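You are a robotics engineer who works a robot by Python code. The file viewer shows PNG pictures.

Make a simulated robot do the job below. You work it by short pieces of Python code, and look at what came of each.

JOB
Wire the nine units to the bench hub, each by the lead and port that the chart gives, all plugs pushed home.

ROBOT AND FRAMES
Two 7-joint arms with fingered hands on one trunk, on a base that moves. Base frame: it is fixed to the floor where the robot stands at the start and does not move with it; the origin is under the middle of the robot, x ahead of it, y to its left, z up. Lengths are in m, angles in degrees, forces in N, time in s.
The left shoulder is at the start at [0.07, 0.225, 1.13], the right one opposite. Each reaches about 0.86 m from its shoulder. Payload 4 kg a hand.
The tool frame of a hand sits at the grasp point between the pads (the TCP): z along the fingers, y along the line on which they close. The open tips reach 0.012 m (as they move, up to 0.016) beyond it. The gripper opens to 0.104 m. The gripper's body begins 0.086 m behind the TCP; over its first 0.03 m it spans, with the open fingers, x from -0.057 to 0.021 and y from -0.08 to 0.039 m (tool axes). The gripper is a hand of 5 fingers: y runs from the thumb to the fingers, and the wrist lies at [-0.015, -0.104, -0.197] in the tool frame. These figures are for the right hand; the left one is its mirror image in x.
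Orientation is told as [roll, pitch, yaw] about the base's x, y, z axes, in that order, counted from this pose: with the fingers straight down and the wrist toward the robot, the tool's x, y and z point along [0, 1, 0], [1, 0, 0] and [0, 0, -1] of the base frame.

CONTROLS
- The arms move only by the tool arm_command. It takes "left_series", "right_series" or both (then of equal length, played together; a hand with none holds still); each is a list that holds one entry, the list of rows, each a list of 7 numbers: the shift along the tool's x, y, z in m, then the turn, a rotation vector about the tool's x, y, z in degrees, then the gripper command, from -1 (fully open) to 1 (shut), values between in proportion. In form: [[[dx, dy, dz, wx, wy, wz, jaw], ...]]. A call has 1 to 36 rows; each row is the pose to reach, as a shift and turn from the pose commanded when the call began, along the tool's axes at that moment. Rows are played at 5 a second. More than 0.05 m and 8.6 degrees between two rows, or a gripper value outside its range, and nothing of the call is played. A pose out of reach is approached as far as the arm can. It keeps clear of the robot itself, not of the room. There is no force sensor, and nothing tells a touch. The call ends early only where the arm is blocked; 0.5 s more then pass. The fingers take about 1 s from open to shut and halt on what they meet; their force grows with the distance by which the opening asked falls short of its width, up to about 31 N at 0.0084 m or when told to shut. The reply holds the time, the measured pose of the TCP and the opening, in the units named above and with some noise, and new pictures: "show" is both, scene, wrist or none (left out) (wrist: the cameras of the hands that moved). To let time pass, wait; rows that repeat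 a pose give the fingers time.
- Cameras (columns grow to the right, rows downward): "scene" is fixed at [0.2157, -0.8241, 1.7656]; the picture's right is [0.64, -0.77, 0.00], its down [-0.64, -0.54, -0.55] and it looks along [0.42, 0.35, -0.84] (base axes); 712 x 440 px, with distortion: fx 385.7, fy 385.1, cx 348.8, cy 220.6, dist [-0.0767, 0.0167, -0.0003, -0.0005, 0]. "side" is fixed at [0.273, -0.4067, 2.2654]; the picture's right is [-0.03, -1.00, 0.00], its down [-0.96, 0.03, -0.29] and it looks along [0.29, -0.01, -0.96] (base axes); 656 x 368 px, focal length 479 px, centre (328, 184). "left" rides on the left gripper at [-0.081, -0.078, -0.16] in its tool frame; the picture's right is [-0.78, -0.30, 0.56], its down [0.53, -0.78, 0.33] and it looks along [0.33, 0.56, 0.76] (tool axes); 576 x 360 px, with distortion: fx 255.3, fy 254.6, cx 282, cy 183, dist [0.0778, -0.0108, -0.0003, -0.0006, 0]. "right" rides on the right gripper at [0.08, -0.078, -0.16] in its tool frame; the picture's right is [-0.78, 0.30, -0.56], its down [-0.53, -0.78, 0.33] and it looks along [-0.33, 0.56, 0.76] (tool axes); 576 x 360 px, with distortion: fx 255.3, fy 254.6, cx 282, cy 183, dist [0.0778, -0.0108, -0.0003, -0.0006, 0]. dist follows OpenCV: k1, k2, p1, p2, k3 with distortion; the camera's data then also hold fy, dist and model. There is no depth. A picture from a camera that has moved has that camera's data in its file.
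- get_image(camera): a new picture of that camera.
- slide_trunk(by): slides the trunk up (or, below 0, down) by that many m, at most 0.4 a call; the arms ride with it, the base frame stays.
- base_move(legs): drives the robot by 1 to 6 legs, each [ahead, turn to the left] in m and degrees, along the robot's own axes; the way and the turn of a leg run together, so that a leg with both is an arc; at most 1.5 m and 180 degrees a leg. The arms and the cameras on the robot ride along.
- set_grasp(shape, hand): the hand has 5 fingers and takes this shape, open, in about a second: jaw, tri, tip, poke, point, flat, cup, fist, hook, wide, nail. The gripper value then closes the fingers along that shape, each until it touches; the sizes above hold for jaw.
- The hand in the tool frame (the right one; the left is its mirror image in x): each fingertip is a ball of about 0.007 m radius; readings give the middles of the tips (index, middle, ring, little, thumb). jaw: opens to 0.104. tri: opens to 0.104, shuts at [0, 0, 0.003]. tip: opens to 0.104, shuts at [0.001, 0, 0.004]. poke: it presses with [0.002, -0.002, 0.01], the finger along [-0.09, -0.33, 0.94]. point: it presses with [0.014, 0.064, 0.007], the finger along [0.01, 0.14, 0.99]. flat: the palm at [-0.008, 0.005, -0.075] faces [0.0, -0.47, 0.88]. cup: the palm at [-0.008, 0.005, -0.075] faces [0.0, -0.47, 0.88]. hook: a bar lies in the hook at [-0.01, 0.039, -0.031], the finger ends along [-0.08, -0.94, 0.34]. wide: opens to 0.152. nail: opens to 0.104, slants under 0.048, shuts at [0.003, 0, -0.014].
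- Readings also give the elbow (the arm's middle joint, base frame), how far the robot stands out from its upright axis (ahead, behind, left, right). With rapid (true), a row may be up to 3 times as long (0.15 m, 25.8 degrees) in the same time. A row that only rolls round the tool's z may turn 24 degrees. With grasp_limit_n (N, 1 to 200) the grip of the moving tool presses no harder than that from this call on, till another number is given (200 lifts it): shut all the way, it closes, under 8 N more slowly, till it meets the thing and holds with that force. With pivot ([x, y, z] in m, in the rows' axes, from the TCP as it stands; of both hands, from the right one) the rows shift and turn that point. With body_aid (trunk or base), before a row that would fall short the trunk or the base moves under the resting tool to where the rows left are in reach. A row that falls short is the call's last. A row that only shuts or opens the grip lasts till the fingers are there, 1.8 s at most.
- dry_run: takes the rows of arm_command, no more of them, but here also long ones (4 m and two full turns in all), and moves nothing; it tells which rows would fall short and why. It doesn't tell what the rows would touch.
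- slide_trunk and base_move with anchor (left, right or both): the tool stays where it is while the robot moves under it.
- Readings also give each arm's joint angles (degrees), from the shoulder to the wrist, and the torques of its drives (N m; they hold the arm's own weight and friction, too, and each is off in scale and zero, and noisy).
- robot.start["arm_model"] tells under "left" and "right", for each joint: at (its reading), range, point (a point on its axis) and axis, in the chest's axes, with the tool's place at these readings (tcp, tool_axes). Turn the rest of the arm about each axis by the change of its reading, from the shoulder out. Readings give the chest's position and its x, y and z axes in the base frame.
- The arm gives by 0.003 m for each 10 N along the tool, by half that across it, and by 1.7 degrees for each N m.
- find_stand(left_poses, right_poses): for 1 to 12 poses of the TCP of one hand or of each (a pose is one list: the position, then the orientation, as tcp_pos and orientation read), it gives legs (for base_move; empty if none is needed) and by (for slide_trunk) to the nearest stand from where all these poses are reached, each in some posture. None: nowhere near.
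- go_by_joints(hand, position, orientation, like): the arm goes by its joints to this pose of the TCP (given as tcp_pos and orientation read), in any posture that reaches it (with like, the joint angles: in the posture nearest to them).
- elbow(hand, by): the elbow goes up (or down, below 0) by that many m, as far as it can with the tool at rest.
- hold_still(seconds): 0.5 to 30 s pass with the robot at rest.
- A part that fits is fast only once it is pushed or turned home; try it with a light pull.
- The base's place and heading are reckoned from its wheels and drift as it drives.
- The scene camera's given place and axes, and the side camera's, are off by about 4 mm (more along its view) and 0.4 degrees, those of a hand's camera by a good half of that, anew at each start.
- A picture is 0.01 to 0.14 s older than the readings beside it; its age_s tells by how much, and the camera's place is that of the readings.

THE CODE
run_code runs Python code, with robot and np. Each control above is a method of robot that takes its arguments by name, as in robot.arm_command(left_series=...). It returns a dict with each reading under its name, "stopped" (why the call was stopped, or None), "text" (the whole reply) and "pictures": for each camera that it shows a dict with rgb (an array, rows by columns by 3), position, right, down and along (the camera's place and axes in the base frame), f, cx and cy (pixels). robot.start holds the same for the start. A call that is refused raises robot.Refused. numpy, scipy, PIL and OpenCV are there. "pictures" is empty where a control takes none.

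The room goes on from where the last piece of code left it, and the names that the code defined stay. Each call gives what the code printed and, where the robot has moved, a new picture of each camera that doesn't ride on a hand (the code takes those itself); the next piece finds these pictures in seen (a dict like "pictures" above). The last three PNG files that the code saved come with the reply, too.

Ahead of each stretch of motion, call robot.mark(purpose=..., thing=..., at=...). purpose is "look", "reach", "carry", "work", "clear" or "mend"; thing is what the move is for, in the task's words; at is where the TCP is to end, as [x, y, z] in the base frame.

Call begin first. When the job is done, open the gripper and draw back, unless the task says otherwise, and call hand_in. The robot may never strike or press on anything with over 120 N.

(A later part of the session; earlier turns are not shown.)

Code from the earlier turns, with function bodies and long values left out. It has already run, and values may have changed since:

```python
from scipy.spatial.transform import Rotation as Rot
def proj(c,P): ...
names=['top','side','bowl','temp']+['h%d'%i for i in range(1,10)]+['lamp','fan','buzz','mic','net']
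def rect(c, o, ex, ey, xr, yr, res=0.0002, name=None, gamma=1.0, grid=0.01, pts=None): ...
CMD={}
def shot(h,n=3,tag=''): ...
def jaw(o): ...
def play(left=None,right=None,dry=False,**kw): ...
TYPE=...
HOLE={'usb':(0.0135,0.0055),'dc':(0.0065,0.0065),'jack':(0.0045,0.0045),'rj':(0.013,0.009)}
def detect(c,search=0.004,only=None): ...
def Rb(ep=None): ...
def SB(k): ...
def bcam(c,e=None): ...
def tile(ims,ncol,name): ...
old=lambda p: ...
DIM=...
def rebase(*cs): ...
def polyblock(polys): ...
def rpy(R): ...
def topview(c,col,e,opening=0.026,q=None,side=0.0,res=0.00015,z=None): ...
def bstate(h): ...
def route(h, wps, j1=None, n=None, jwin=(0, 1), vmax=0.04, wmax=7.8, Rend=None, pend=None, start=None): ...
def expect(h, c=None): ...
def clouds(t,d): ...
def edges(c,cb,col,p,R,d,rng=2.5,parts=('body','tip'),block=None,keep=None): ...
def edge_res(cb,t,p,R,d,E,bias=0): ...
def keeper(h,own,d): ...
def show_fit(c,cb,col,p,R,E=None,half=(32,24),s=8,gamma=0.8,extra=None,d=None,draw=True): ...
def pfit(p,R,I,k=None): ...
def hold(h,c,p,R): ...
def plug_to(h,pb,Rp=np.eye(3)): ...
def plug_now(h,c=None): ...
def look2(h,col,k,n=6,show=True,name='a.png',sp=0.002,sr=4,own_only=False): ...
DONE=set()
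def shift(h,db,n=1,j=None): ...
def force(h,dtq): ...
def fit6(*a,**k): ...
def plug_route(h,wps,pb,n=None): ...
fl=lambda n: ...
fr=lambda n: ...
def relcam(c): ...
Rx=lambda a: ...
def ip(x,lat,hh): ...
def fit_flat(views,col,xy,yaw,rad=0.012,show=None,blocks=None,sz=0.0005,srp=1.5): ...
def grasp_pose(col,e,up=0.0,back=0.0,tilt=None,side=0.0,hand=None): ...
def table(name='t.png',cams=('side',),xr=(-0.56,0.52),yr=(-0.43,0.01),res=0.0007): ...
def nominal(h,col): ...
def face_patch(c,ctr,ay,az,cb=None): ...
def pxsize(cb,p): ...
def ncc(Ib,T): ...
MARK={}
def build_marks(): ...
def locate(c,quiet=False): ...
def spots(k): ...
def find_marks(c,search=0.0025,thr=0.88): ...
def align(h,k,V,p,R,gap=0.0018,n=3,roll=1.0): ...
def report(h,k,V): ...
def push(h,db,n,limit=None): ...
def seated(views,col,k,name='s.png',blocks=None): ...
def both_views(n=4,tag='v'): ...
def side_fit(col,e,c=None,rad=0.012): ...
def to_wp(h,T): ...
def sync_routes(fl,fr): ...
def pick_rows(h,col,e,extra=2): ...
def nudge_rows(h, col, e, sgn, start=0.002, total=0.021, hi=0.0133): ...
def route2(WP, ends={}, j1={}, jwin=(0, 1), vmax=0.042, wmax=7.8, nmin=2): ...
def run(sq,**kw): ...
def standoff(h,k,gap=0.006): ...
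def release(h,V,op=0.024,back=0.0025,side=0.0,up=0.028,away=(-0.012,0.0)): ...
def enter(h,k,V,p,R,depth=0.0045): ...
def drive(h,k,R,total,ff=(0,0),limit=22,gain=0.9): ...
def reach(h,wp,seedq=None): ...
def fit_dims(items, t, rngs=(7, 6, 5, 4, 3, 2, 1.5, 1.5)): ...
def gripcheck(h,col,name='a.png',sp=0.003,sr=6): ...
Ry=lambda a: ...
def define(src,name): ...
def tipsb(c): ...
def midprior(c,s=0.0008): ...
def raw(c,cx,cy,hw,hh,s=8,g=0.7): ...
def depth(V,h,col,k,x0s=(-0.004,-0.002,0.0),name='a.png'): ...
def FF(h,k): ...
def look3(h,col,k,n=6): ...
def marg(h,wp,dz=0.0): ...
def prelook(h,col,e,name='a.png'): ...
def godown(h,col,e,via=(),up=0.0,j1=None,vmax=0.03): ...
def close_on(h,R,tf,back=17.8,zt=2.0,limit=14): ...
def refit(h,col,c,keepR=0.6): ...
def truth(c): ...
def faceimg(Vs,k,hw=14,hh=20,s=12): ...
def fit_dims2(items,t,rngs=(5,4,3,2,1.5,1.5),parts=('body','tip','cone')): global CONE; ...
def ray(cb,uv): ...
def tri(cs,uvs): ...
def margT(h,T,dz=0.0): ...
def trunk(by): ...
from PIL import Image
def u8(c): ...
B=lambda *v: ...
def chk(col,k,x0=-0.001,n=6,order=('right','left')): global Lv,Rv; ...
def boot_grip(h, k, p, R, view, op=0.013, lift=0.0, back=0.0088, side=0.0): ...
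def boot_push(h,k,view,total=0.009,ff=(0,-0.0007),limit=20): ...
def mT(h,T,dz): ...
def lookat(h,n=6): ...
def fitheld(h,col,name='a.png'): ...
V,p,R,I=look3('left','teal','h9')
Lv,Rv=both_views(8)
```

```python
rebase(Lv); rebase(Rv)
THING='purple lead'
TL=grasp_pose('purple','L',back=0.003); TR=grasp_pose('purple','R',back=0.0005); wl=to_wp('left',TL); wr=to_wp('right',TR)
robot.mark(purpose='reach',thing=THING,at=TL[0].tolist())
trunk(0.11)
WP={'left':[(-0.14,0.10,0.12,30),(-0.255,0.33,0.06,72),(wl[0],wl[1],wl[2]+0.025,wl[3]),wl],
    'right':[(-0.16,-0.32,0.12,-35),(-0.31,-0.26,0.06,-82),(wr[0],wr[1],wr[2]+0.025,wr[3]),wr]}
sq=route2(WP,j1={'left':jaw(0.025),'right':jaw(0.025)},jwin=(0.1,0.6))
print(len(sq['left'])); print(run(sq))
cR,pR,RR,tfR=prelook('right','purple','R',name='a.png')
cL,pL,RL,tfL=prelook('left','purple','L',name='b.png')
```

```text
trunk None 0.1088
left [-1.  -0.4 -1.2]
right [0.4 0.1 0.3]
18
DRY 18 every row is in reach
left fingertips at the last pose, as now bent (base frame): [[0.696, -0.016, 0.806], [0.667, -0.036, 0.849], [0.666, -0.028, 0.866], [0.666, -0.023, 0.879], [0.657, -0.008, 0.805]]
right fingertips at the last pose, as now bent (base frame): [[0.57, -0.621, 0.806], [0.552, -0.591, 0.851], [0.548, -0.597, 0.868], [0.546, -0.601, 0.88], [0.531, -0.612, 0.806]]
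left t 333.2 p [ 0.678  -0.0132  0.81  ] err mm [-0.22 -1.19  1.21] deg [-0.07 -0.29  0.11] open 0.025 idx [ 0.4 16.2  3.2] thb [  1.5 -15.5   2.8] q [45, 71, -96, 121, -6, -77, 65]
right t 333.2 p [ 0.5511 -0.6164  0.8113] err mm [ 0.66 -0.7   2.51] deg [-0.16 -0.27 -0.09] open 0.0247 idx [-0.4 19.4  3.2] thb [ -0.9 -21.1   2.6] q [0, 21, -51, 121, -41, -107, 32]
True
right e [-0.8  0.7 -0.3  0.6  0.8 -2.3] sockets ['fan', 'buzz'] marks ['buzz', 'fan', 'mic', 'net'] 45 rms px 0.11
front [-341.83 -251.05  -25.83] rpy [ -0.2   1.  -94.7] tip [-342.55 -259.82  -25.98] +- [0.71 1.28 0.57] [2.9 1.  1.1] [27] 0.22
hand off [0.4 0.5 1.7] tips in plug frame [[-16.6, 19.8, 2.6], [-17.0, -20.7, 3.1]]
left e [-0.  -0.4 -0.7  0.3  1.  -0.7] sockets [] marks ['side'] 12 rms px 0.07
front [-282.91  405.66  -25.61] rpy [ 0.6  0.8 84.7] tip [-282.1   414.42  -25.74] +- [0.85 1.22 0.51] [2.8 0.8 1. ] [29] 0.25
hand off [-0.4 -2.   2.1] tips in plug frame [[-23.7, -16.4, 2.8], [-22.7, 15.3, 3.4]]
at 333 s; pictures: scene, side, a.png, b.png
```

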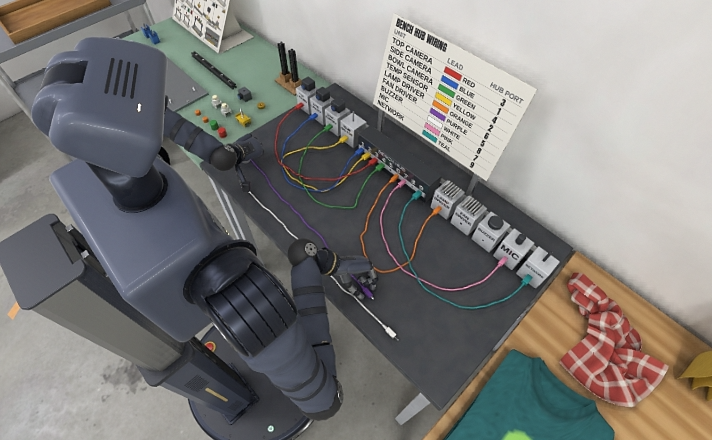

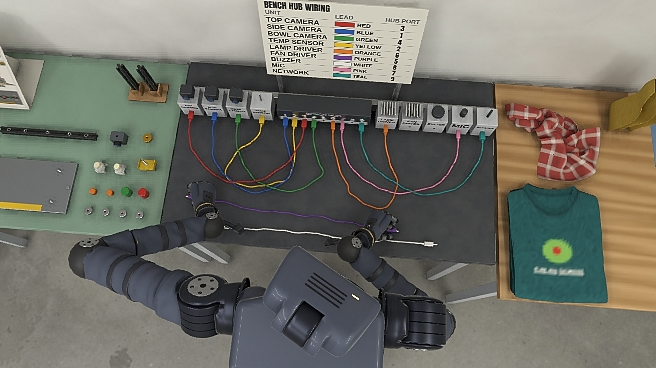

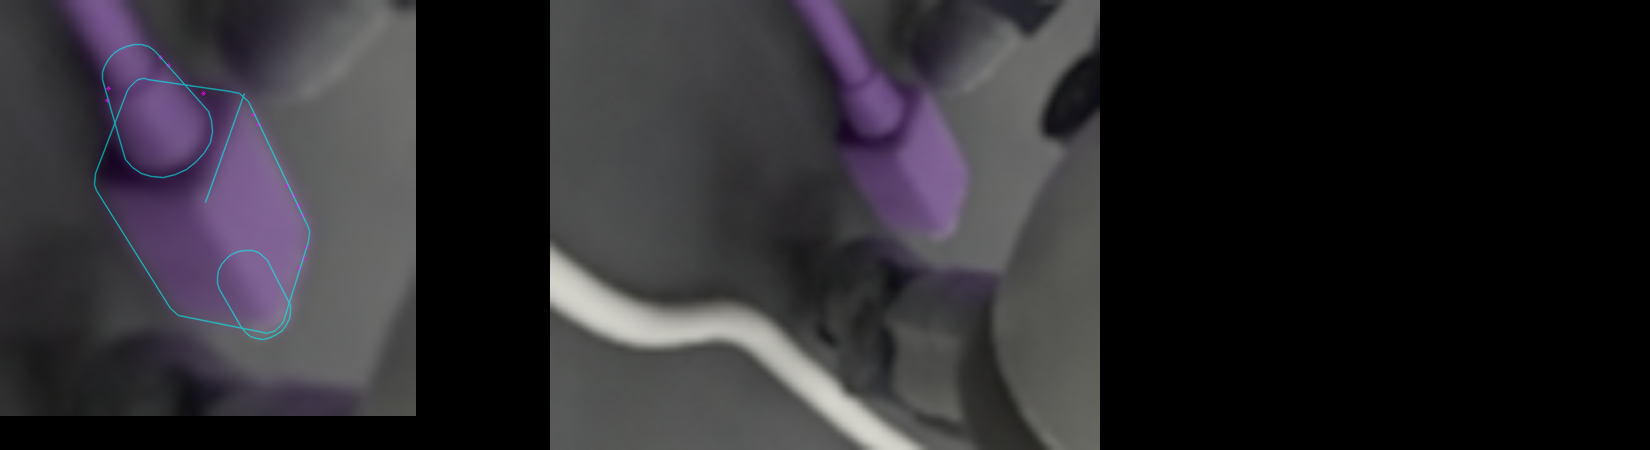

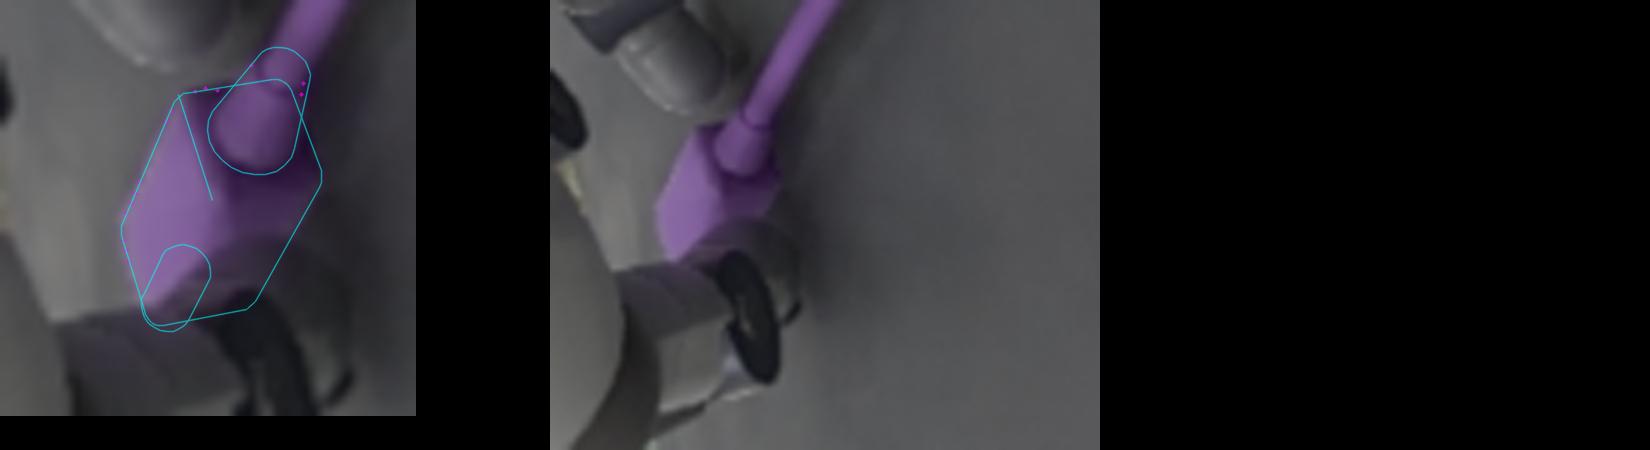

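```python
def close2(a,limit=14):
    sq={}
    for h,(R,tf,back,zt) in a.items():
        m=tf.mean(0); d=R@np.array([np.clip(-back-m[0],-4,4),np.clip(-m[1],-4,4),np.clip(zt-m[2],-1.5,0.8)])/1000
        p0,R0_,j=CMD[h]; q=p0+Rb()@d; o=(1-j)*0.052; sq[h]=[(q,R0_,jaw(o-0.004)),(q,R0_,1.0),(q,R0_,1.0)]
    play(**sq,grasp_limit_n=limit)
def grips(col):
    global cL,cR
    cL=lookat('left',4); cR=lookat('right',4); ims=[]
    for h,c_ in (('left',cL),('right',cR)):
        nominal(h,col); refit(h,col,c_); print('   gap',np.round(np.linalg.norm(tipsb(c_)[0]-tipsb(c_)[1])*1000,1))
        p,R=plug_now(h,c_); ims.append(show_fit(c_,bcam(c_),col,p,R,half=(30,30),s=7,gamma=0.7))
    tile(ims,2,'a.png')
close2({'left':(RL,tfL,20.5,2.2),'right':(RR,tfR,18,2.2)})
grips('purple')
```

```text
left t 334.4 p [ 0.6779 -0.0115  0.8123] err mm [-0.35 -2.23  4.45] deg [-0.04 -0.61  0.01] open 0.0171 idx [-2.6 11.9  2.4] thb [ -0.2 -10.3   0.7] q [45, 72, -95, 121, -6, -77, 65]
right t 334.4 p [ 0.5533 -0.6151  0.8113] err mm [ 2.15 -0.47  3.14] deg [-0.26 -0.76 -0.19] open 0.0153 idx [ 1.3 12.6  2.8] thb [ 0.3 -9.4  1.2] q [-2, 20, -49, 121, -43, -106, 30]
left e [-0.3  0.3  0.2  0.5 -0.4  0.5] sockets [] marks ['side'] 14 rms px 0.06
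right e [-0.5  0.5 -0.4  0.8  1.  -0.7] sockets ['fan', 'buzz'] marks ['buzz', 'fan', 'mic', 'net'] 44 rms px 0.09
left rel [ 0.5  0.8 -0.3] front [-281.61  403.19  -24.29] rpy [-0.1  0.6 83.8] tip [-280.66  411.94  -24.38] +- [1.26 1.63 0.93] [4.  1.6 1.8] [22] 0.32
   tips [[-21.9, -12.0, 0.6], [-21.3, 10.2, 3.2]]
   gap 22.4
right rel [-0.8  1.7  0. ] front [-339.24 -251.38  -26.  ] rpy [ -0.1   1.6 -95.1] tip [-340.03 -260.15  -26.25] +- [0.86 1.67 0.78] [3.9 1.4 1.5] [26] 0.22
   tips [[-19.1, 11.6, 2.2], [-19.4, -10.4, 3.8]]
   gap 22.1
at 334 s; pictures: scene, side, a.png
```

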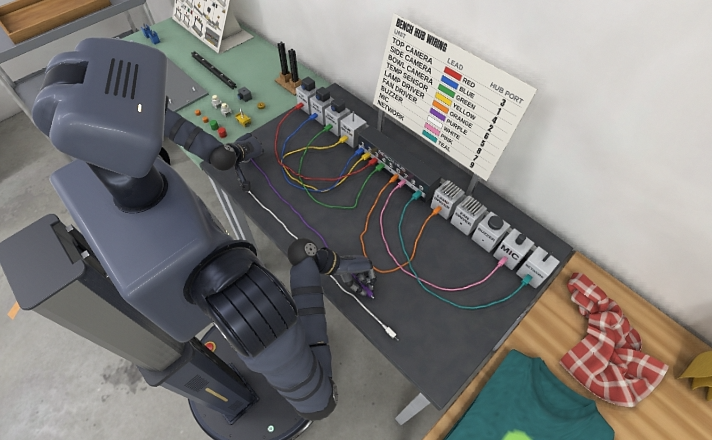

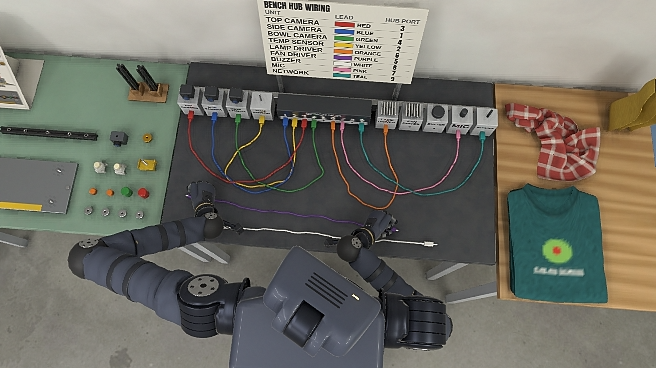

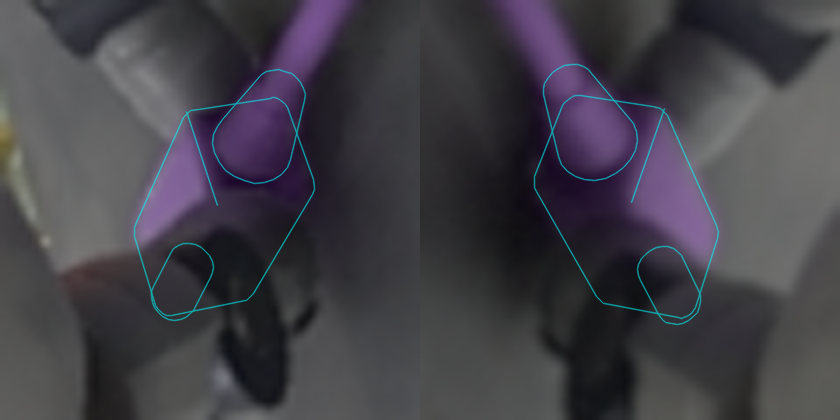

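```python
THING='purple lead into the FAN DRIVER'
T=standoff('right','fan'); print(np.round(to_wp('right',T),4))
WP={'left':[(-0.26,0.31,0.10,70),(-0.16,0.09,0.165,40),(-0.10,-0.03,0.085,3),(-0.052,-0.045,0.034,0)],
    'right':[(-0.30,-0.245,0.10,-78),(-0.16,-0.31,0.165,-40),(-0.10,-0.286,0.07,-3)]}
sq=route2(WP,ends={'right':T}); print(len(sq['left']))
robot.mark(purpose='carry',thing=THING,at=T[0].tolist())
if run(sq):
    V,p,R,I=look2('right','purple','fan',sp=0.003,sr=6)
    Image.fromarray(np.vstack([u8(V[0]),u8(V[1])])).resize((1152,1440),Image.LANCZOS).save('b.png')
```

```text
[-0.0332 -0.2828  0.0024 -0.0103 41.7547]
23
DRY 23 every row is in reach
left fingertips at the last pose, as now bent (base frame): [[0.856, -0.477, 0.864], [0.826, -0.459, 0.917], [0.835, -0.457, 0.934], [0.841, -0.458, 0.945], [0.859, -0.455, 0.867]]
right fingertips at the last pose, as now bent (base frame): [[0.851, -0.689, 0.834], [0.818, -0.702, 0.883], [0.824, -0.706, 0.9], [0.829, -0.707, 0.911], [0.848, -0.711, 0.836]]
left t 339.6 p [ 0.8565 -0.4646  0.8662] err mm [-0.73 -0.38 -1.79] deg [-0.02 -0.2   0.11] open 0.0088 idx [-0.9 11.7  4.8] thb [  0.4 -10.7   2.8] q [72, 23, -100, 82, 47, -22, -20]
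right t 339.6 p [ 0.849  -0.702   0.8363] err mm [ 1.19 -0.96 -0.07] deg [ 0.2  -0.18 -0.28] open 0.012 idx [ 1.3 12.6  2.8] thb [  0.  -10.9   2.7] q [28, 28, -15, 73, 73, -58, -109]
right e [-0.3  1.5 -0.6 -0.1  0.1  0.1] sockets [] marks ['buzz'] 3 rms px 0.04
left e [-0.8  0.  -1.4 -1.1  0.  -0.9] sockets ['h5'] marks ['fan', 'h5', 'h6', 'lamp'] 32 rms px 0.17
front [-13.36  -0.19   0.19] rpy [-0.8 -3.8  0.3] tip [-4.57 -0.15  0.77] +- [0.44 0.72 0.55] [4.5 0.9 1.1] [36, 30] 0.25
at 340 s; pictures: scene, side, a.png, b.png
```

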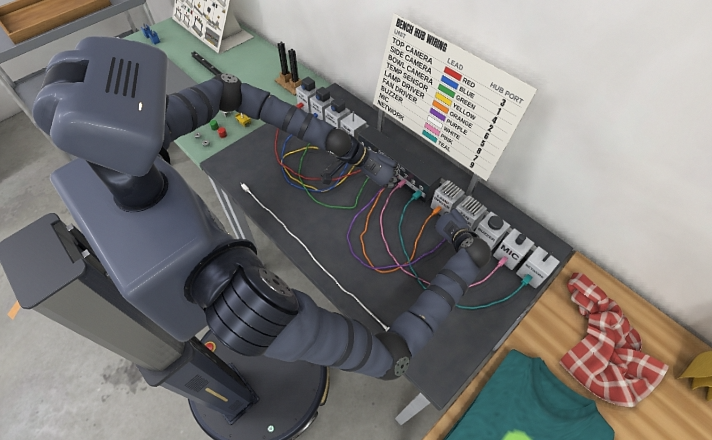

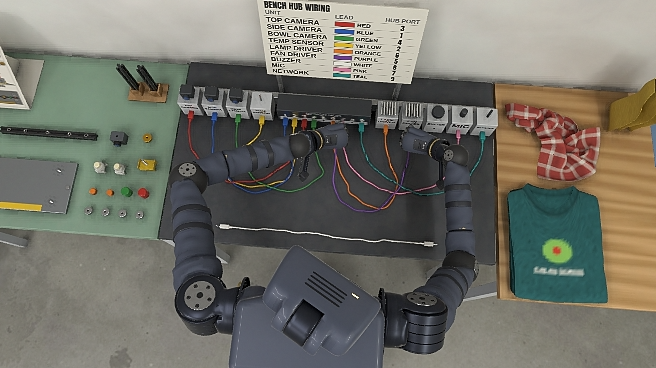

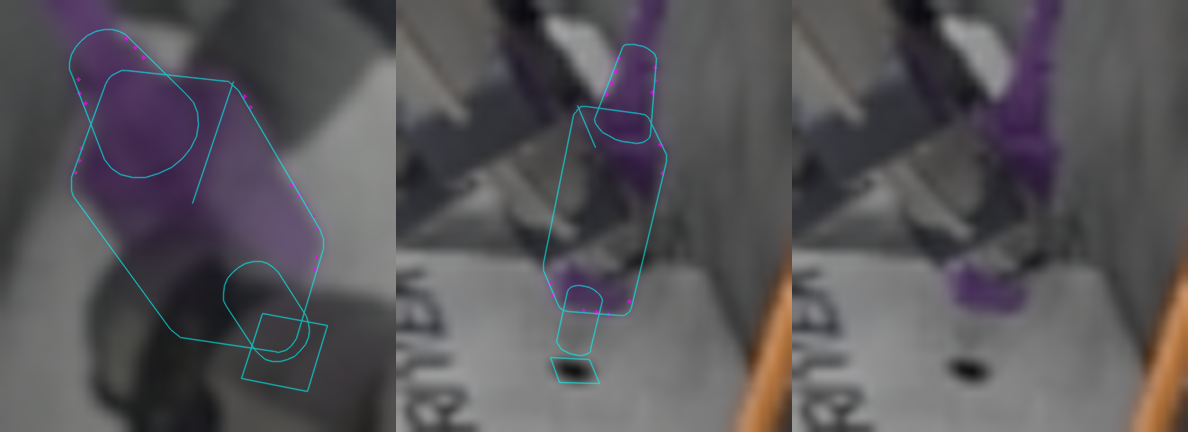

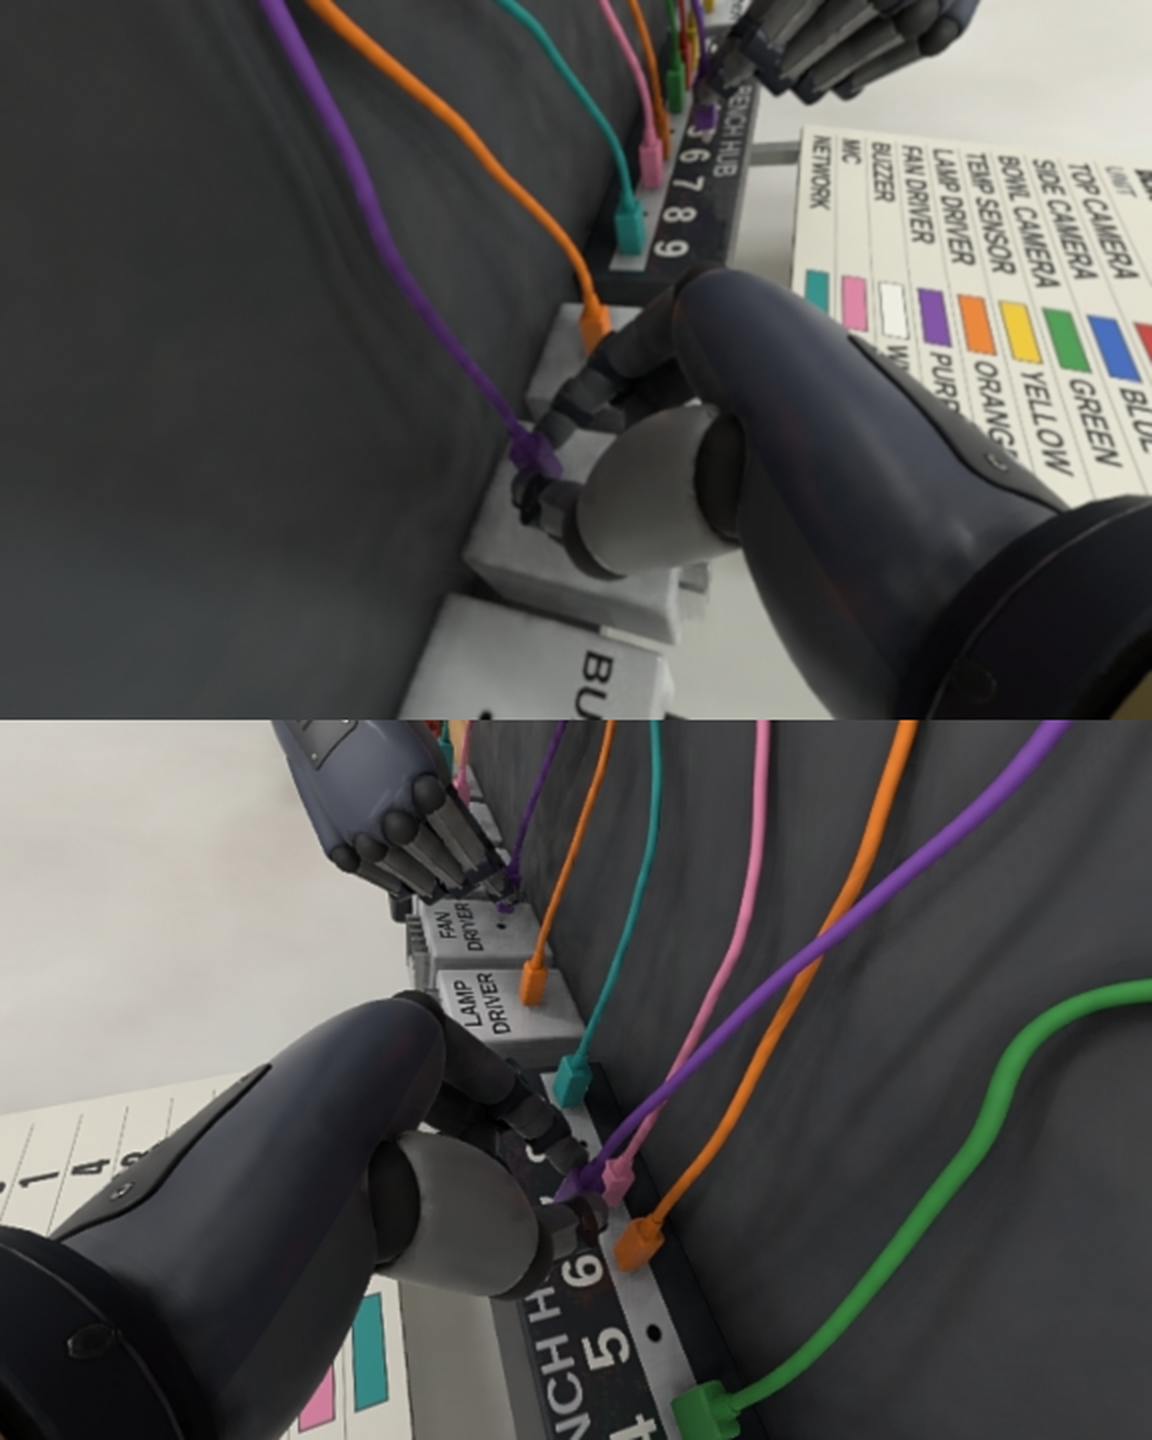

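```python
SEAT={'h9':('teal',[-0.7,0.2,0.1],[0,1,0.6]),'h7':('pink',[-0.4,0,0.2],[0,0,0]),'lamp':('orange',[-0.5,0.1,0.2],[0,1.3,-0.5]),'h6':('orange',[-0.7,0.1,0.1],[0,0,-1]),'h4':('green',[-0.6,0,-0.25],[1,0.5,1]),'mic':('pink',[-0.1,0,0],[0,0.5,0]),'net':('teal',[0,0.2,0],[0,0.8,0])}
def plugmarks(c,keys):
    for k in keys:
        col,o,r=SEAT[k]; p0=SB(k)+np.array(o)/1000; R0_=Rot.from_euler('xyz',r,degrees=True).as_matrix()
        cb=bcam(c); uv=proj(cb,p0[None])[0]
        if not(8<uv[0]<568 and 8<uv[1]<352): continue
        try: p_,R_,I_=fit6([c],col,p0,R0_,sp=1e-5,sr=0.6,soff=1.5)
        except Exception as ex: continue
        if I_['n'][0]>=40 and I_['rms']<0.6:
            c['obs'][k]=proj(cb,SB(k)[None])[0]+I_['x'][6:8]; print('  ',k,I_['n'],np.round(I_['x'][6:8],2),end='')
    print(); locate(c)
def look4(h,col,k,keys,n=8,sp=0.002,sr=4,name='a.png',okeys=()):
    o='left' if h=='right' else 'right'; V=[shot(h,n,'ins'),shot(o,n,'obs')]
    for c in V:
        detect(c,0.003); [c['obs'].pop(kk,None) for kk in list(DONE)+[k]]; locate(c,quiet=True)
    plugmarks(V[0],keys); plugmarks(V[1],okeys)
    p,R=plug_now(h,V[0]); p,R,I=fit6(V,col,p,R,h=h,sp=sp,sr=sr); pfit(p,R,I,k)
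    print('tips',np.round((tipsb(V[0])-p)@R*1000,1).tolist())
    kw=dict(half=(22,26),s=9,gamma=0.7); hw,hh=HOLE[TYPE[k]]; ex=SB(k)+np.array([[0,-1,-1],[0,1,-1],[0,1,1],[0,-1,1],[0,-1,-1]])*[0,hw/2,hh/2]
    tile([show_fit(c,I['cbs'][i],col,p,R,I['E'][i],extra=[proj(I['cbs'][i],ex)],**kw) for i,c in enumerate(V)]+[show_fit(V[-1],I['cbs'][-1],col,p,R,draw=False,**kw)],3,name)
    return V,p,R,I
V,p,R,I=look4('right','purple','fan',['h9','h7','lamp','h4'],sp=0.003,sr=6)
print(sorted({k[0] for k in MARK}))
```

```text
h9 [85] [-0.09  0.61]   h7 [69] [0.11 0.33]   h4 [77] [ 0.38 -0.07]
right e [-1.4  1.5 -0.5 -1.1 -0.1 -1.9] sockets ['h9', 'h7', 'h4'] marks ['buzz', 'h6'] 4 rms px 0.17

left e [-0.8  0.  -1.4 -1.1  0.  -0.9] sockets ['h5'] marks ['fan', 'h5', 'h6', 'lamp'] 32 rms px 0.17
front [-13.8    0.05   0.15] rpy [ 1.  -3.8  0.2] tip [-5.02  0.08  0.74] +- [0.44 0.74 0.56] [4.6 0.9 1.2] [31, 30] 0.2
tips [[-19.3, 12.3, 3.6], [-18.7, -11.2, 4.5]]
['bowl', 'buzz', 'fan', 'h1', 'h3', 'h4', 'h5', 'h6', 'lamp', 'mic', 'net', 'side', 'temp']
at 340 s; pictures: a.png
```

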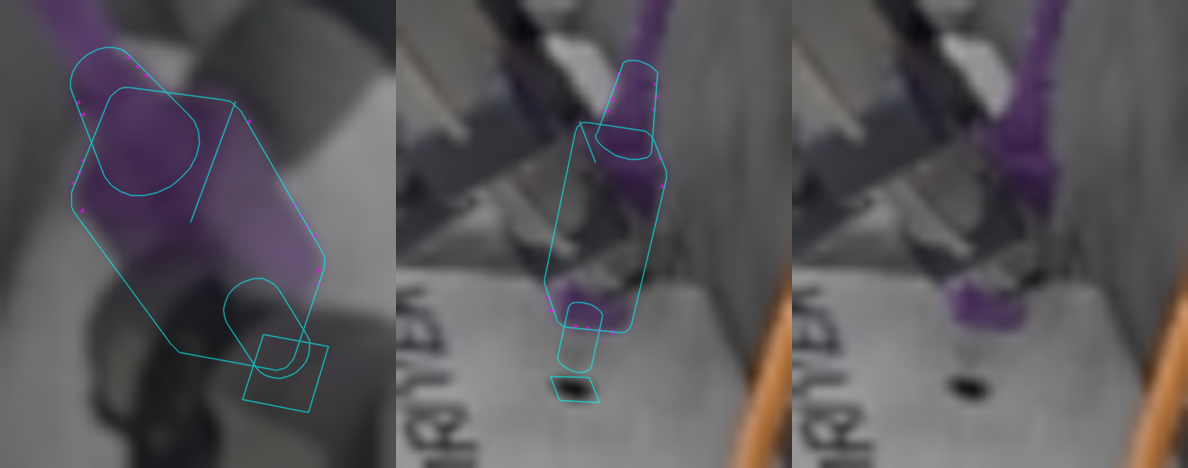

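```python
align('right','fan',V,p,R,gap=0.0022,roll=0)
V,p,R,I=look4('right','purple','fan',['h9','h7','lamp','h4'])
```

```text
right t 340.5 p [ 0.8519 -0.7004  0.8382] err mm [0.47 0.46 0.24] deg [-0.15 -0.06  0.32] open 0.012 idx [ 1.3 12.6  2.8] thb [  0.  -10.9   2.7] q [31, 28, -17, 71, 72, -61, -106]
   h9 [88] [-0.02  0.25]   h7 [66] [ 0.1  -0.23]   h4 [75] [ 0.49 -0.9 ]
right e [-0.7  0.5  0.  -0.2 -0.4 -2.2] sockets ['h9', 'h7', 'h4'] marks ['buzz', 'h6'] 6 rms px 0.22

left e [-0.9  0.  -1.4 -1.1 -0.3 -1. ] sockets ['h5'] marks ['fan', 'h5', 'h6', 'lamp'] 31 rms px 0.19
front [-10.75   0.22   0.11] rpy [-0.4 -0.7  0.3] tip [-1.95  0.26  0.22] +- [0.48 0.83 0.67] [3.4 1.  1.2] [37, 27] 0.28
tips [[-19.2, 12.2, 4.0], [-18.5, -11.4, 4.3]]
at 340 s; pictures: scene, side, a.png
```

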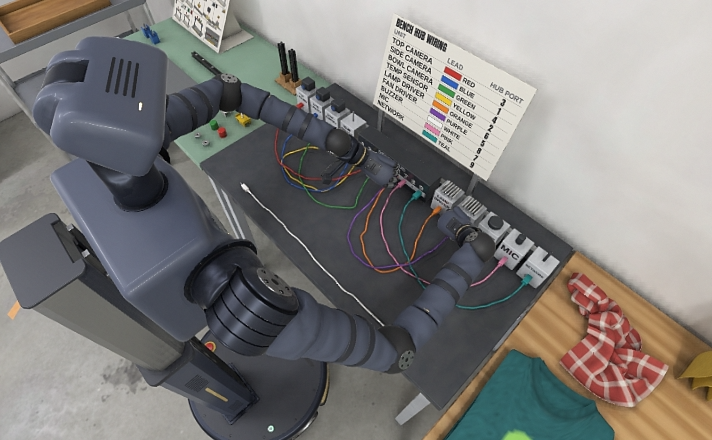

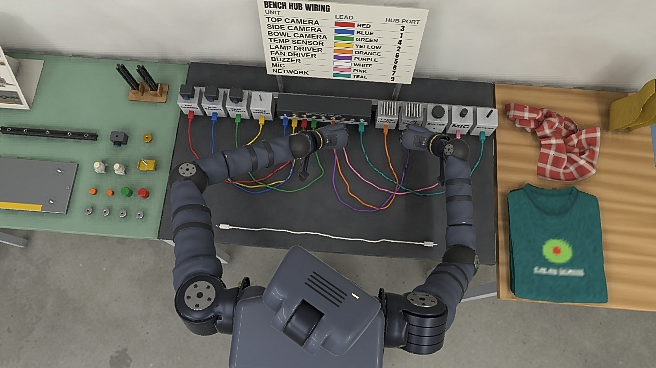

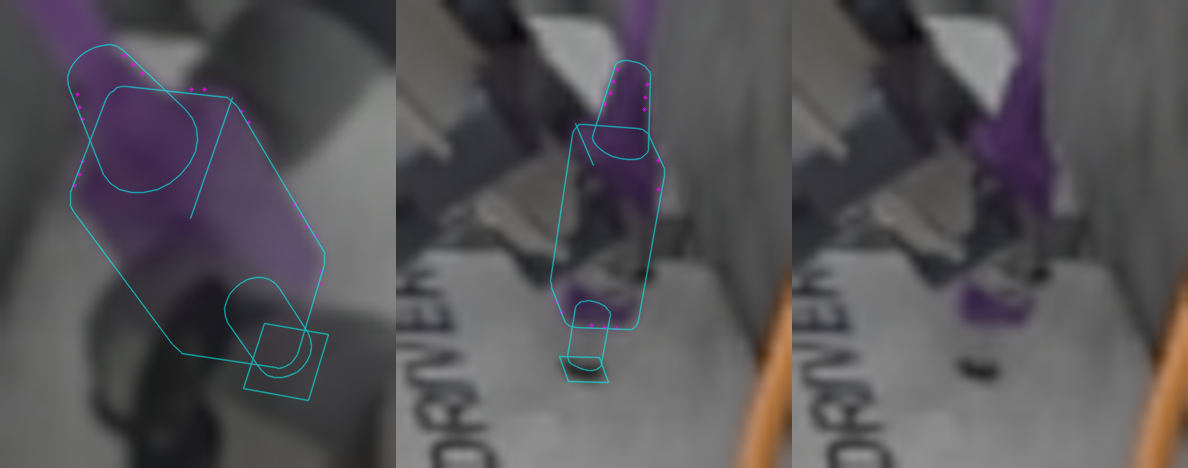

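```python
enter('right','fan',V,p,R)
V,p,R,I=look4('right','purple','fan',['h9','h7','lamp','h4']); print(FF('right','fan'))
```

```text
right t 341.7 p [ 0.8566 -0.7025  0.8382] err mm [-1.53 -0.65  0.48] deg [0.02 0.11 0.  ] open 0.0118 idx [ 0.8 12.3  3.8] thb [  1.4 -10.4   2.2] q [32, 27, -17, 69, 72, -61, -107]
tilt [-0.0002, 0.0, 1.0]
   h9 [90] [-0.11  0.2 ]   h7 [68] [ 0.05 -0.09]   lamp [71] [0.15 0.23]   h4 [79] [ 0.41 -0.79]
right e [-1.6 -0.5 -0.7 -1.5  0.  -1.7] sockets ['h9', 'h7', 'lamp', 'h4'] marks ['buzz', 'h6'] 6 rms px 0.17

left e [-1.   0.  -1.3 -0.6  0.   0.1] sockets ['h5'] marks ['buzz', 'fan', 'h5', 'h6', 'lamp'] 29 rms px 0.19
front [-6.9   0.17 -0.47] rpy [-1.2 -1.2  0.5] tip [ 1.89  0.25 -0.28] +- [0.56 0.9  0.73] [3.5 1.1 1.3] [33, 25] 0.26
tips [[-17.5, 11.3, 3.7], [-19.3, -11.4, 3.9]]
(np.float64(0.0006825292011643266), -0.0007)
at 342 s; pictures: scene, side, a.png
```

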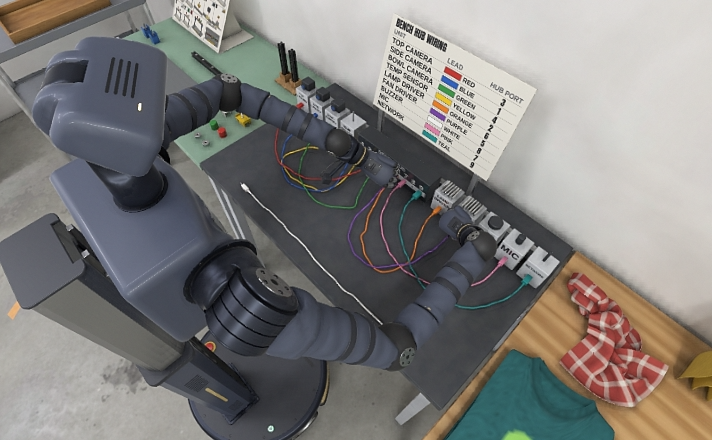

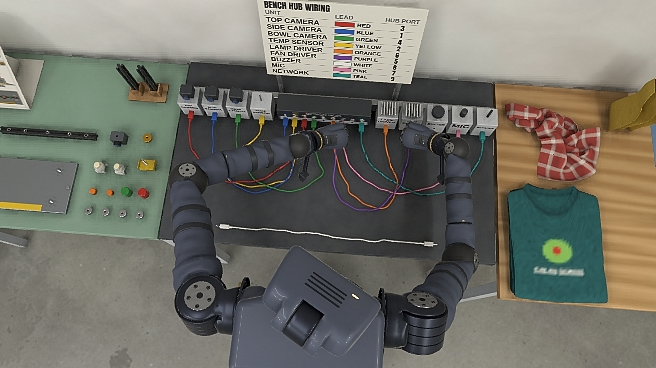

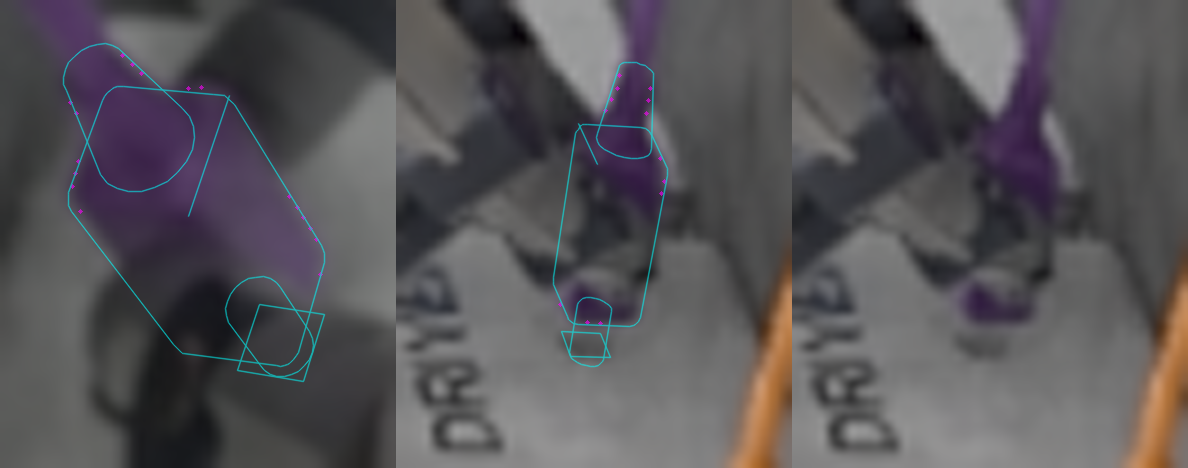

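```python
drive('right','fan',R,0.0142,(0.0007,-0.0016),gain=0.5)
V,p,R,I=look3('right','purple','fan')
```

```text
right t 343.4 p [ 0.8669 -0.7028  0.8369] err mm [-5.42 -0.08  0.49] deg [0.04 0.21 0.2 ] open 0.0105 idx [ 1.7 12.2  4.2] thb [ 2.8 -8.9  0.6] q [34, 26, -17, 65, 73, -62, -109]
tilt [-0.0019, 0.0003, 1.0]
right e [ 0.1  0.8  0.8  0.9 -0.1  0.1] sockets [] marks ['buzz', 'h6'] 5 rms px 0.05
left e [-0.7 -0.  -1.1  0.3 -0.2 -1.1] sockets ['h5'] marks ['fan', 'h5', 'h6', 'lamp'] 23 rms px 0.19
front [-0.56 -0.19  0.11] rpy [-2.6 -2.9 -3.1] tip [ 8.21 -0.66  0.55] +- [0.65 0.74 0.71] [4.4 1.1 1.2] [41, 16] 0.5
front [-0.56 -0.18  0.09] rpy [-2.3 -2.8 -3.1] tip [ 8.21 -0.65  0.53] +- [0.67 0.74 0.71] [4.5 1.1 1.2] [40, 16] 0.5
front [-0.52 -0.17  0.1 ] rpy [-2.4 -2.9 -3.1] tip [ 8.26 -0.64  0.54] +- [0.67 0.74 0.71] [4.5 1.1 1.2] [39, 16] 0.5
tips in plug frame [[-15.5, 11.6, 2.6], [-17.4, -9.8, 3.5]]
   by hand pose [ 3.37  0.69 -1.04] commanded [ 9.9   0.78 -1.41]
at 343 s; pictures: scene, side, a.png
```

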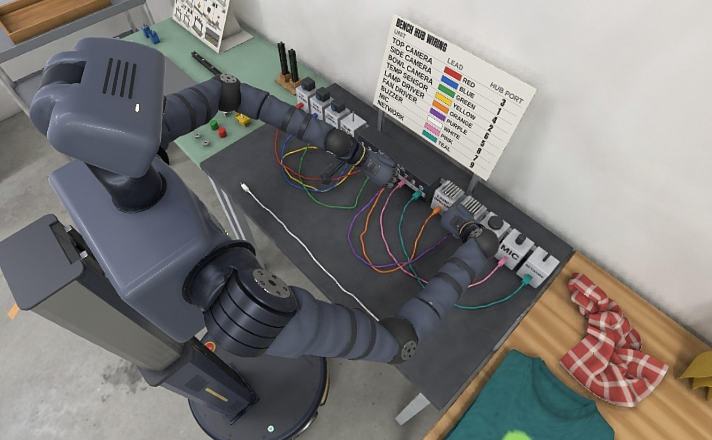

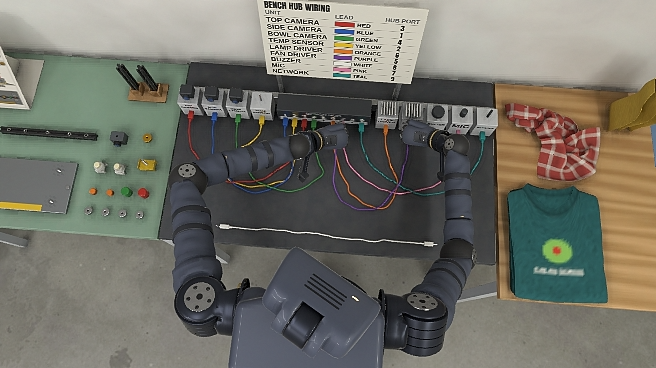

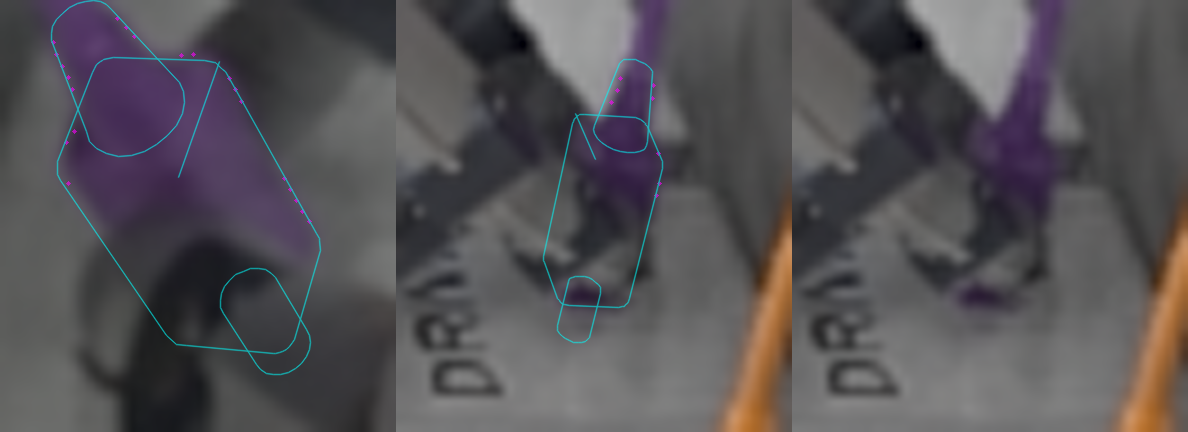

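```python
release('right',V,op=0.022,back=0.003,up=0.028,away=(-0.012,0))
DONE.add('fan')
Lv,Rv=both_views(8); plugmarks(Rv,['h9','h7','lamp','h4']); seated([Rv,Lv],'purple','fan')
A,pH,RH=fitheld('left','purple')
```

```text
right t 345.0 p [ 0.8609 -0.7024  0.8379] err mm [-1.98 -0.6   1.01] deg [-0.1  -0.07  0.1 ] open 0.0203 idx [-0.2 18.9  3.3] thb [  1.2 -17.2   3.3] q [33, 27, -17, 67, 72, -61, -108]
right t 346.1 p [ 0.8516 -0.7005  0.8652] err mm [ 0.64 -0.12  0.31] deg [-0.1  -0.07  0.  ] open 0.0221 idx [-0.2 18.9  3.3] thb [  0.9 -20.    3.4] q [31, 29, -17, 74, 72, -63, -102]
left e [-0.1 -1.3 -0.3 -0.6 -0.6  0.4] sockets ['h5', 'buzz'] marks ['fan', 'h5', 'h6', 'lamp'] 26 rms px 0.18
right e [-1.8  1.   0.1  0.5  0.4 -2.7] sockets ['buzz'] marks ['buzz', 'fan', 'lamp'] 9 rms px 0.15
   h9 [86] [ 0.01 -0.02]   h7 [58] [ 0.23 -0.12]   lamp [86] [ 0.12 -0.17]   h4 [47] [ 0.02 -0.86]
right e [-1.9  1.   0.1 -0.2 -0.5 -3. ] sockets ['buzz', 'h9', 'h7', 'lamp', 'h4'] marks ['buzz', 'fan', 'h6', 'lamp'] 15 rms px 0.18
front [-1.02  0.14 -0.  ] rpy [-0.5 -1.8  0.2] tip [7.77 0.17 0.27] +- [0.37 0.31 0.33] [1.3 0.6 0.6] [92, 68] 0.32
front [-28.62 -46.7   31.54] rpy [ 2.2 -3.9 -0.2] tip [-19.85 -46.73  32.15] +- [0.35 0.65 0.48] [4.5 0.7 1. ] [19, 44] 0.44
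tips [[-23.2, -11.0, 2.8], [-23.5, 11.5, 4.3]]
at 346 s; pictures: scene, side, s.png, a.png
```

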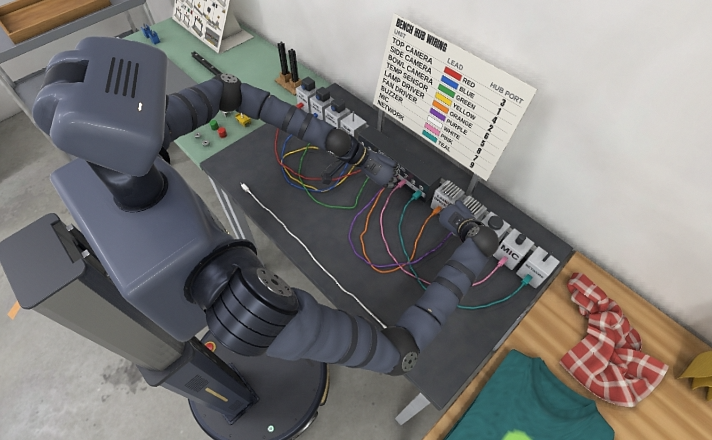

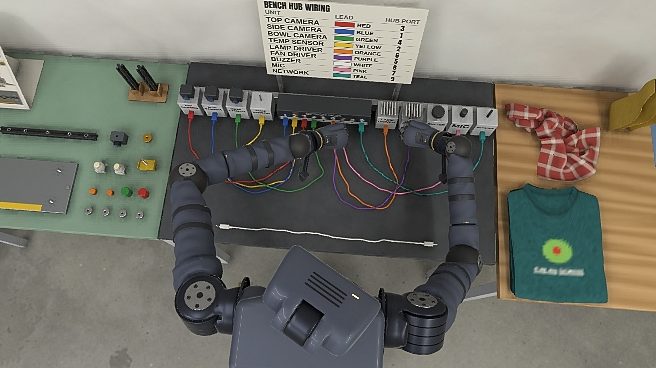

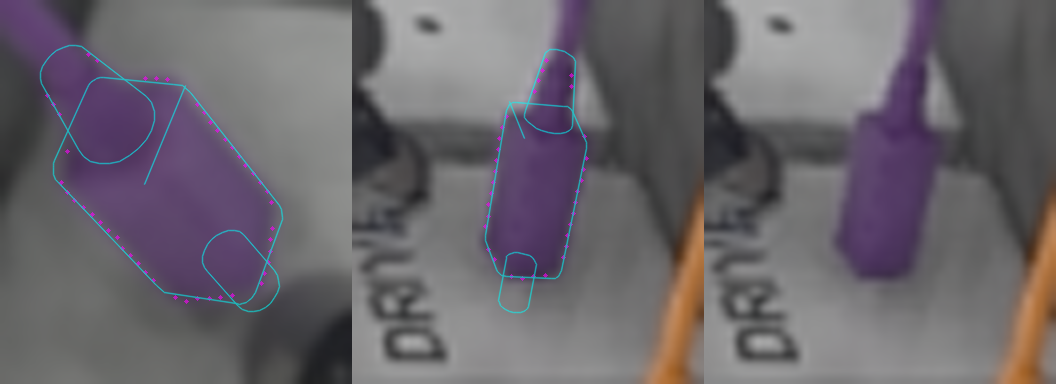

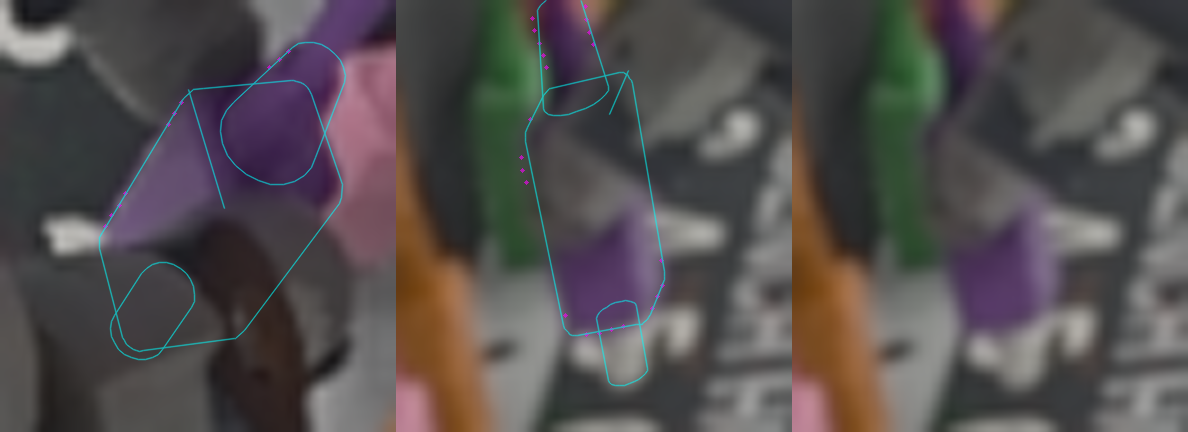

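```python
def gapimg(c,k,side):
    d=DIM[TYPE[k]]; cb=bcam(c)
    # the side face that looks at the camera, and the top face
    a=rect(cb,SB(k)+[0,side*d[1]/2,0],[1,0,0],[0,0,1],(-0.036,0.008),(-0.011,0.014),0.0001,gamma=0.7,grid=0.005)
    for x in (0,-d[0]): 
        u=int((x+0.036)/0.0001); a[::4,u]=(0,255,255)
    return a
tile([gapimg(Lv,'fan',1),gapimg(Lv,'lamp',1),gapimg(Lv,'h9',1),gapimg(Rv,'fan',-1),gapimg(Rv,'lamp',-1),gapimg(Rv,'h9',-1)],3,'t.png')
for col,k in (('purple','fan'),('orange','lamp'),('teal','h9')):
    p_,R_,I_=fit6([Lv,Rv],col,SB(k)-[0.0003,0,0],np.eye(3),sp=[0.003,0.0003,0.0003],sr=[1.5,2,2],parts=('body',)); print(k,end=' '); pfit(p_,R_,I_,k)
print({k:np.round(SB(k)*1000,2).tolist() for k in names})
```

```text
fan front [-1.22  0.08 -0.01] rpy [-0.6 -1.1  0.2] tip [7.57 0.12 0.16] +- [0.37 0.37 0.4 ] [1.3 0.9 0.8] [56, 82] 0.32
lamp front [-0.67  0.29  0.1 ] rpy [0.1 1.7 0.5] tip [ 8.13  0.38 -0.16] +- [0.2  0.29 0.2 ] [1.  0.4 0.7] [59, 72] 0.59
h9 front [-0.59 -0.04  0.27] rpy [-1.1  0.1  0.3] tip [11.71  0.01  0.24] +- [0.21 0.43 0.24] [0.8 0.5 0.8] [74, 75] 0.29
{'top': [-0.03, 435.14, -0.03], 'side': [-0.03, 357.06, -0.03], 'bowl': [-0.03, 278.99, -0.03], 'temp': [-0.03, 200.91, -0.03], 'h1': [0.0, 123.84, 0.0], 'h2': [0.0, 92.88, 0.0], 'h3': [0.0, 61.92, 0.0], 'h4': [0.0, 30.96, 0.0], 'h5': [0.0, 0.0, 0.0], 'h6': [0.0, -30.96, 0.0], 'h7': [0.0, -61.92, 0.0], 'h8': [0.0, -92.88, 0.0], 'h9': [0.0, -123.84, 0.0], 'lamp': [-0.03, -203.0, -0.03], 'fan': [-0.03, -281.08, -0.03], 'buzz': [-0.03, -359.15, -0.03], 'mic': [-0.03, -437.23, -0.03], 'net': [-0.03, -515.3, -0.03]}
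at 346 s; pictures: t.png
```

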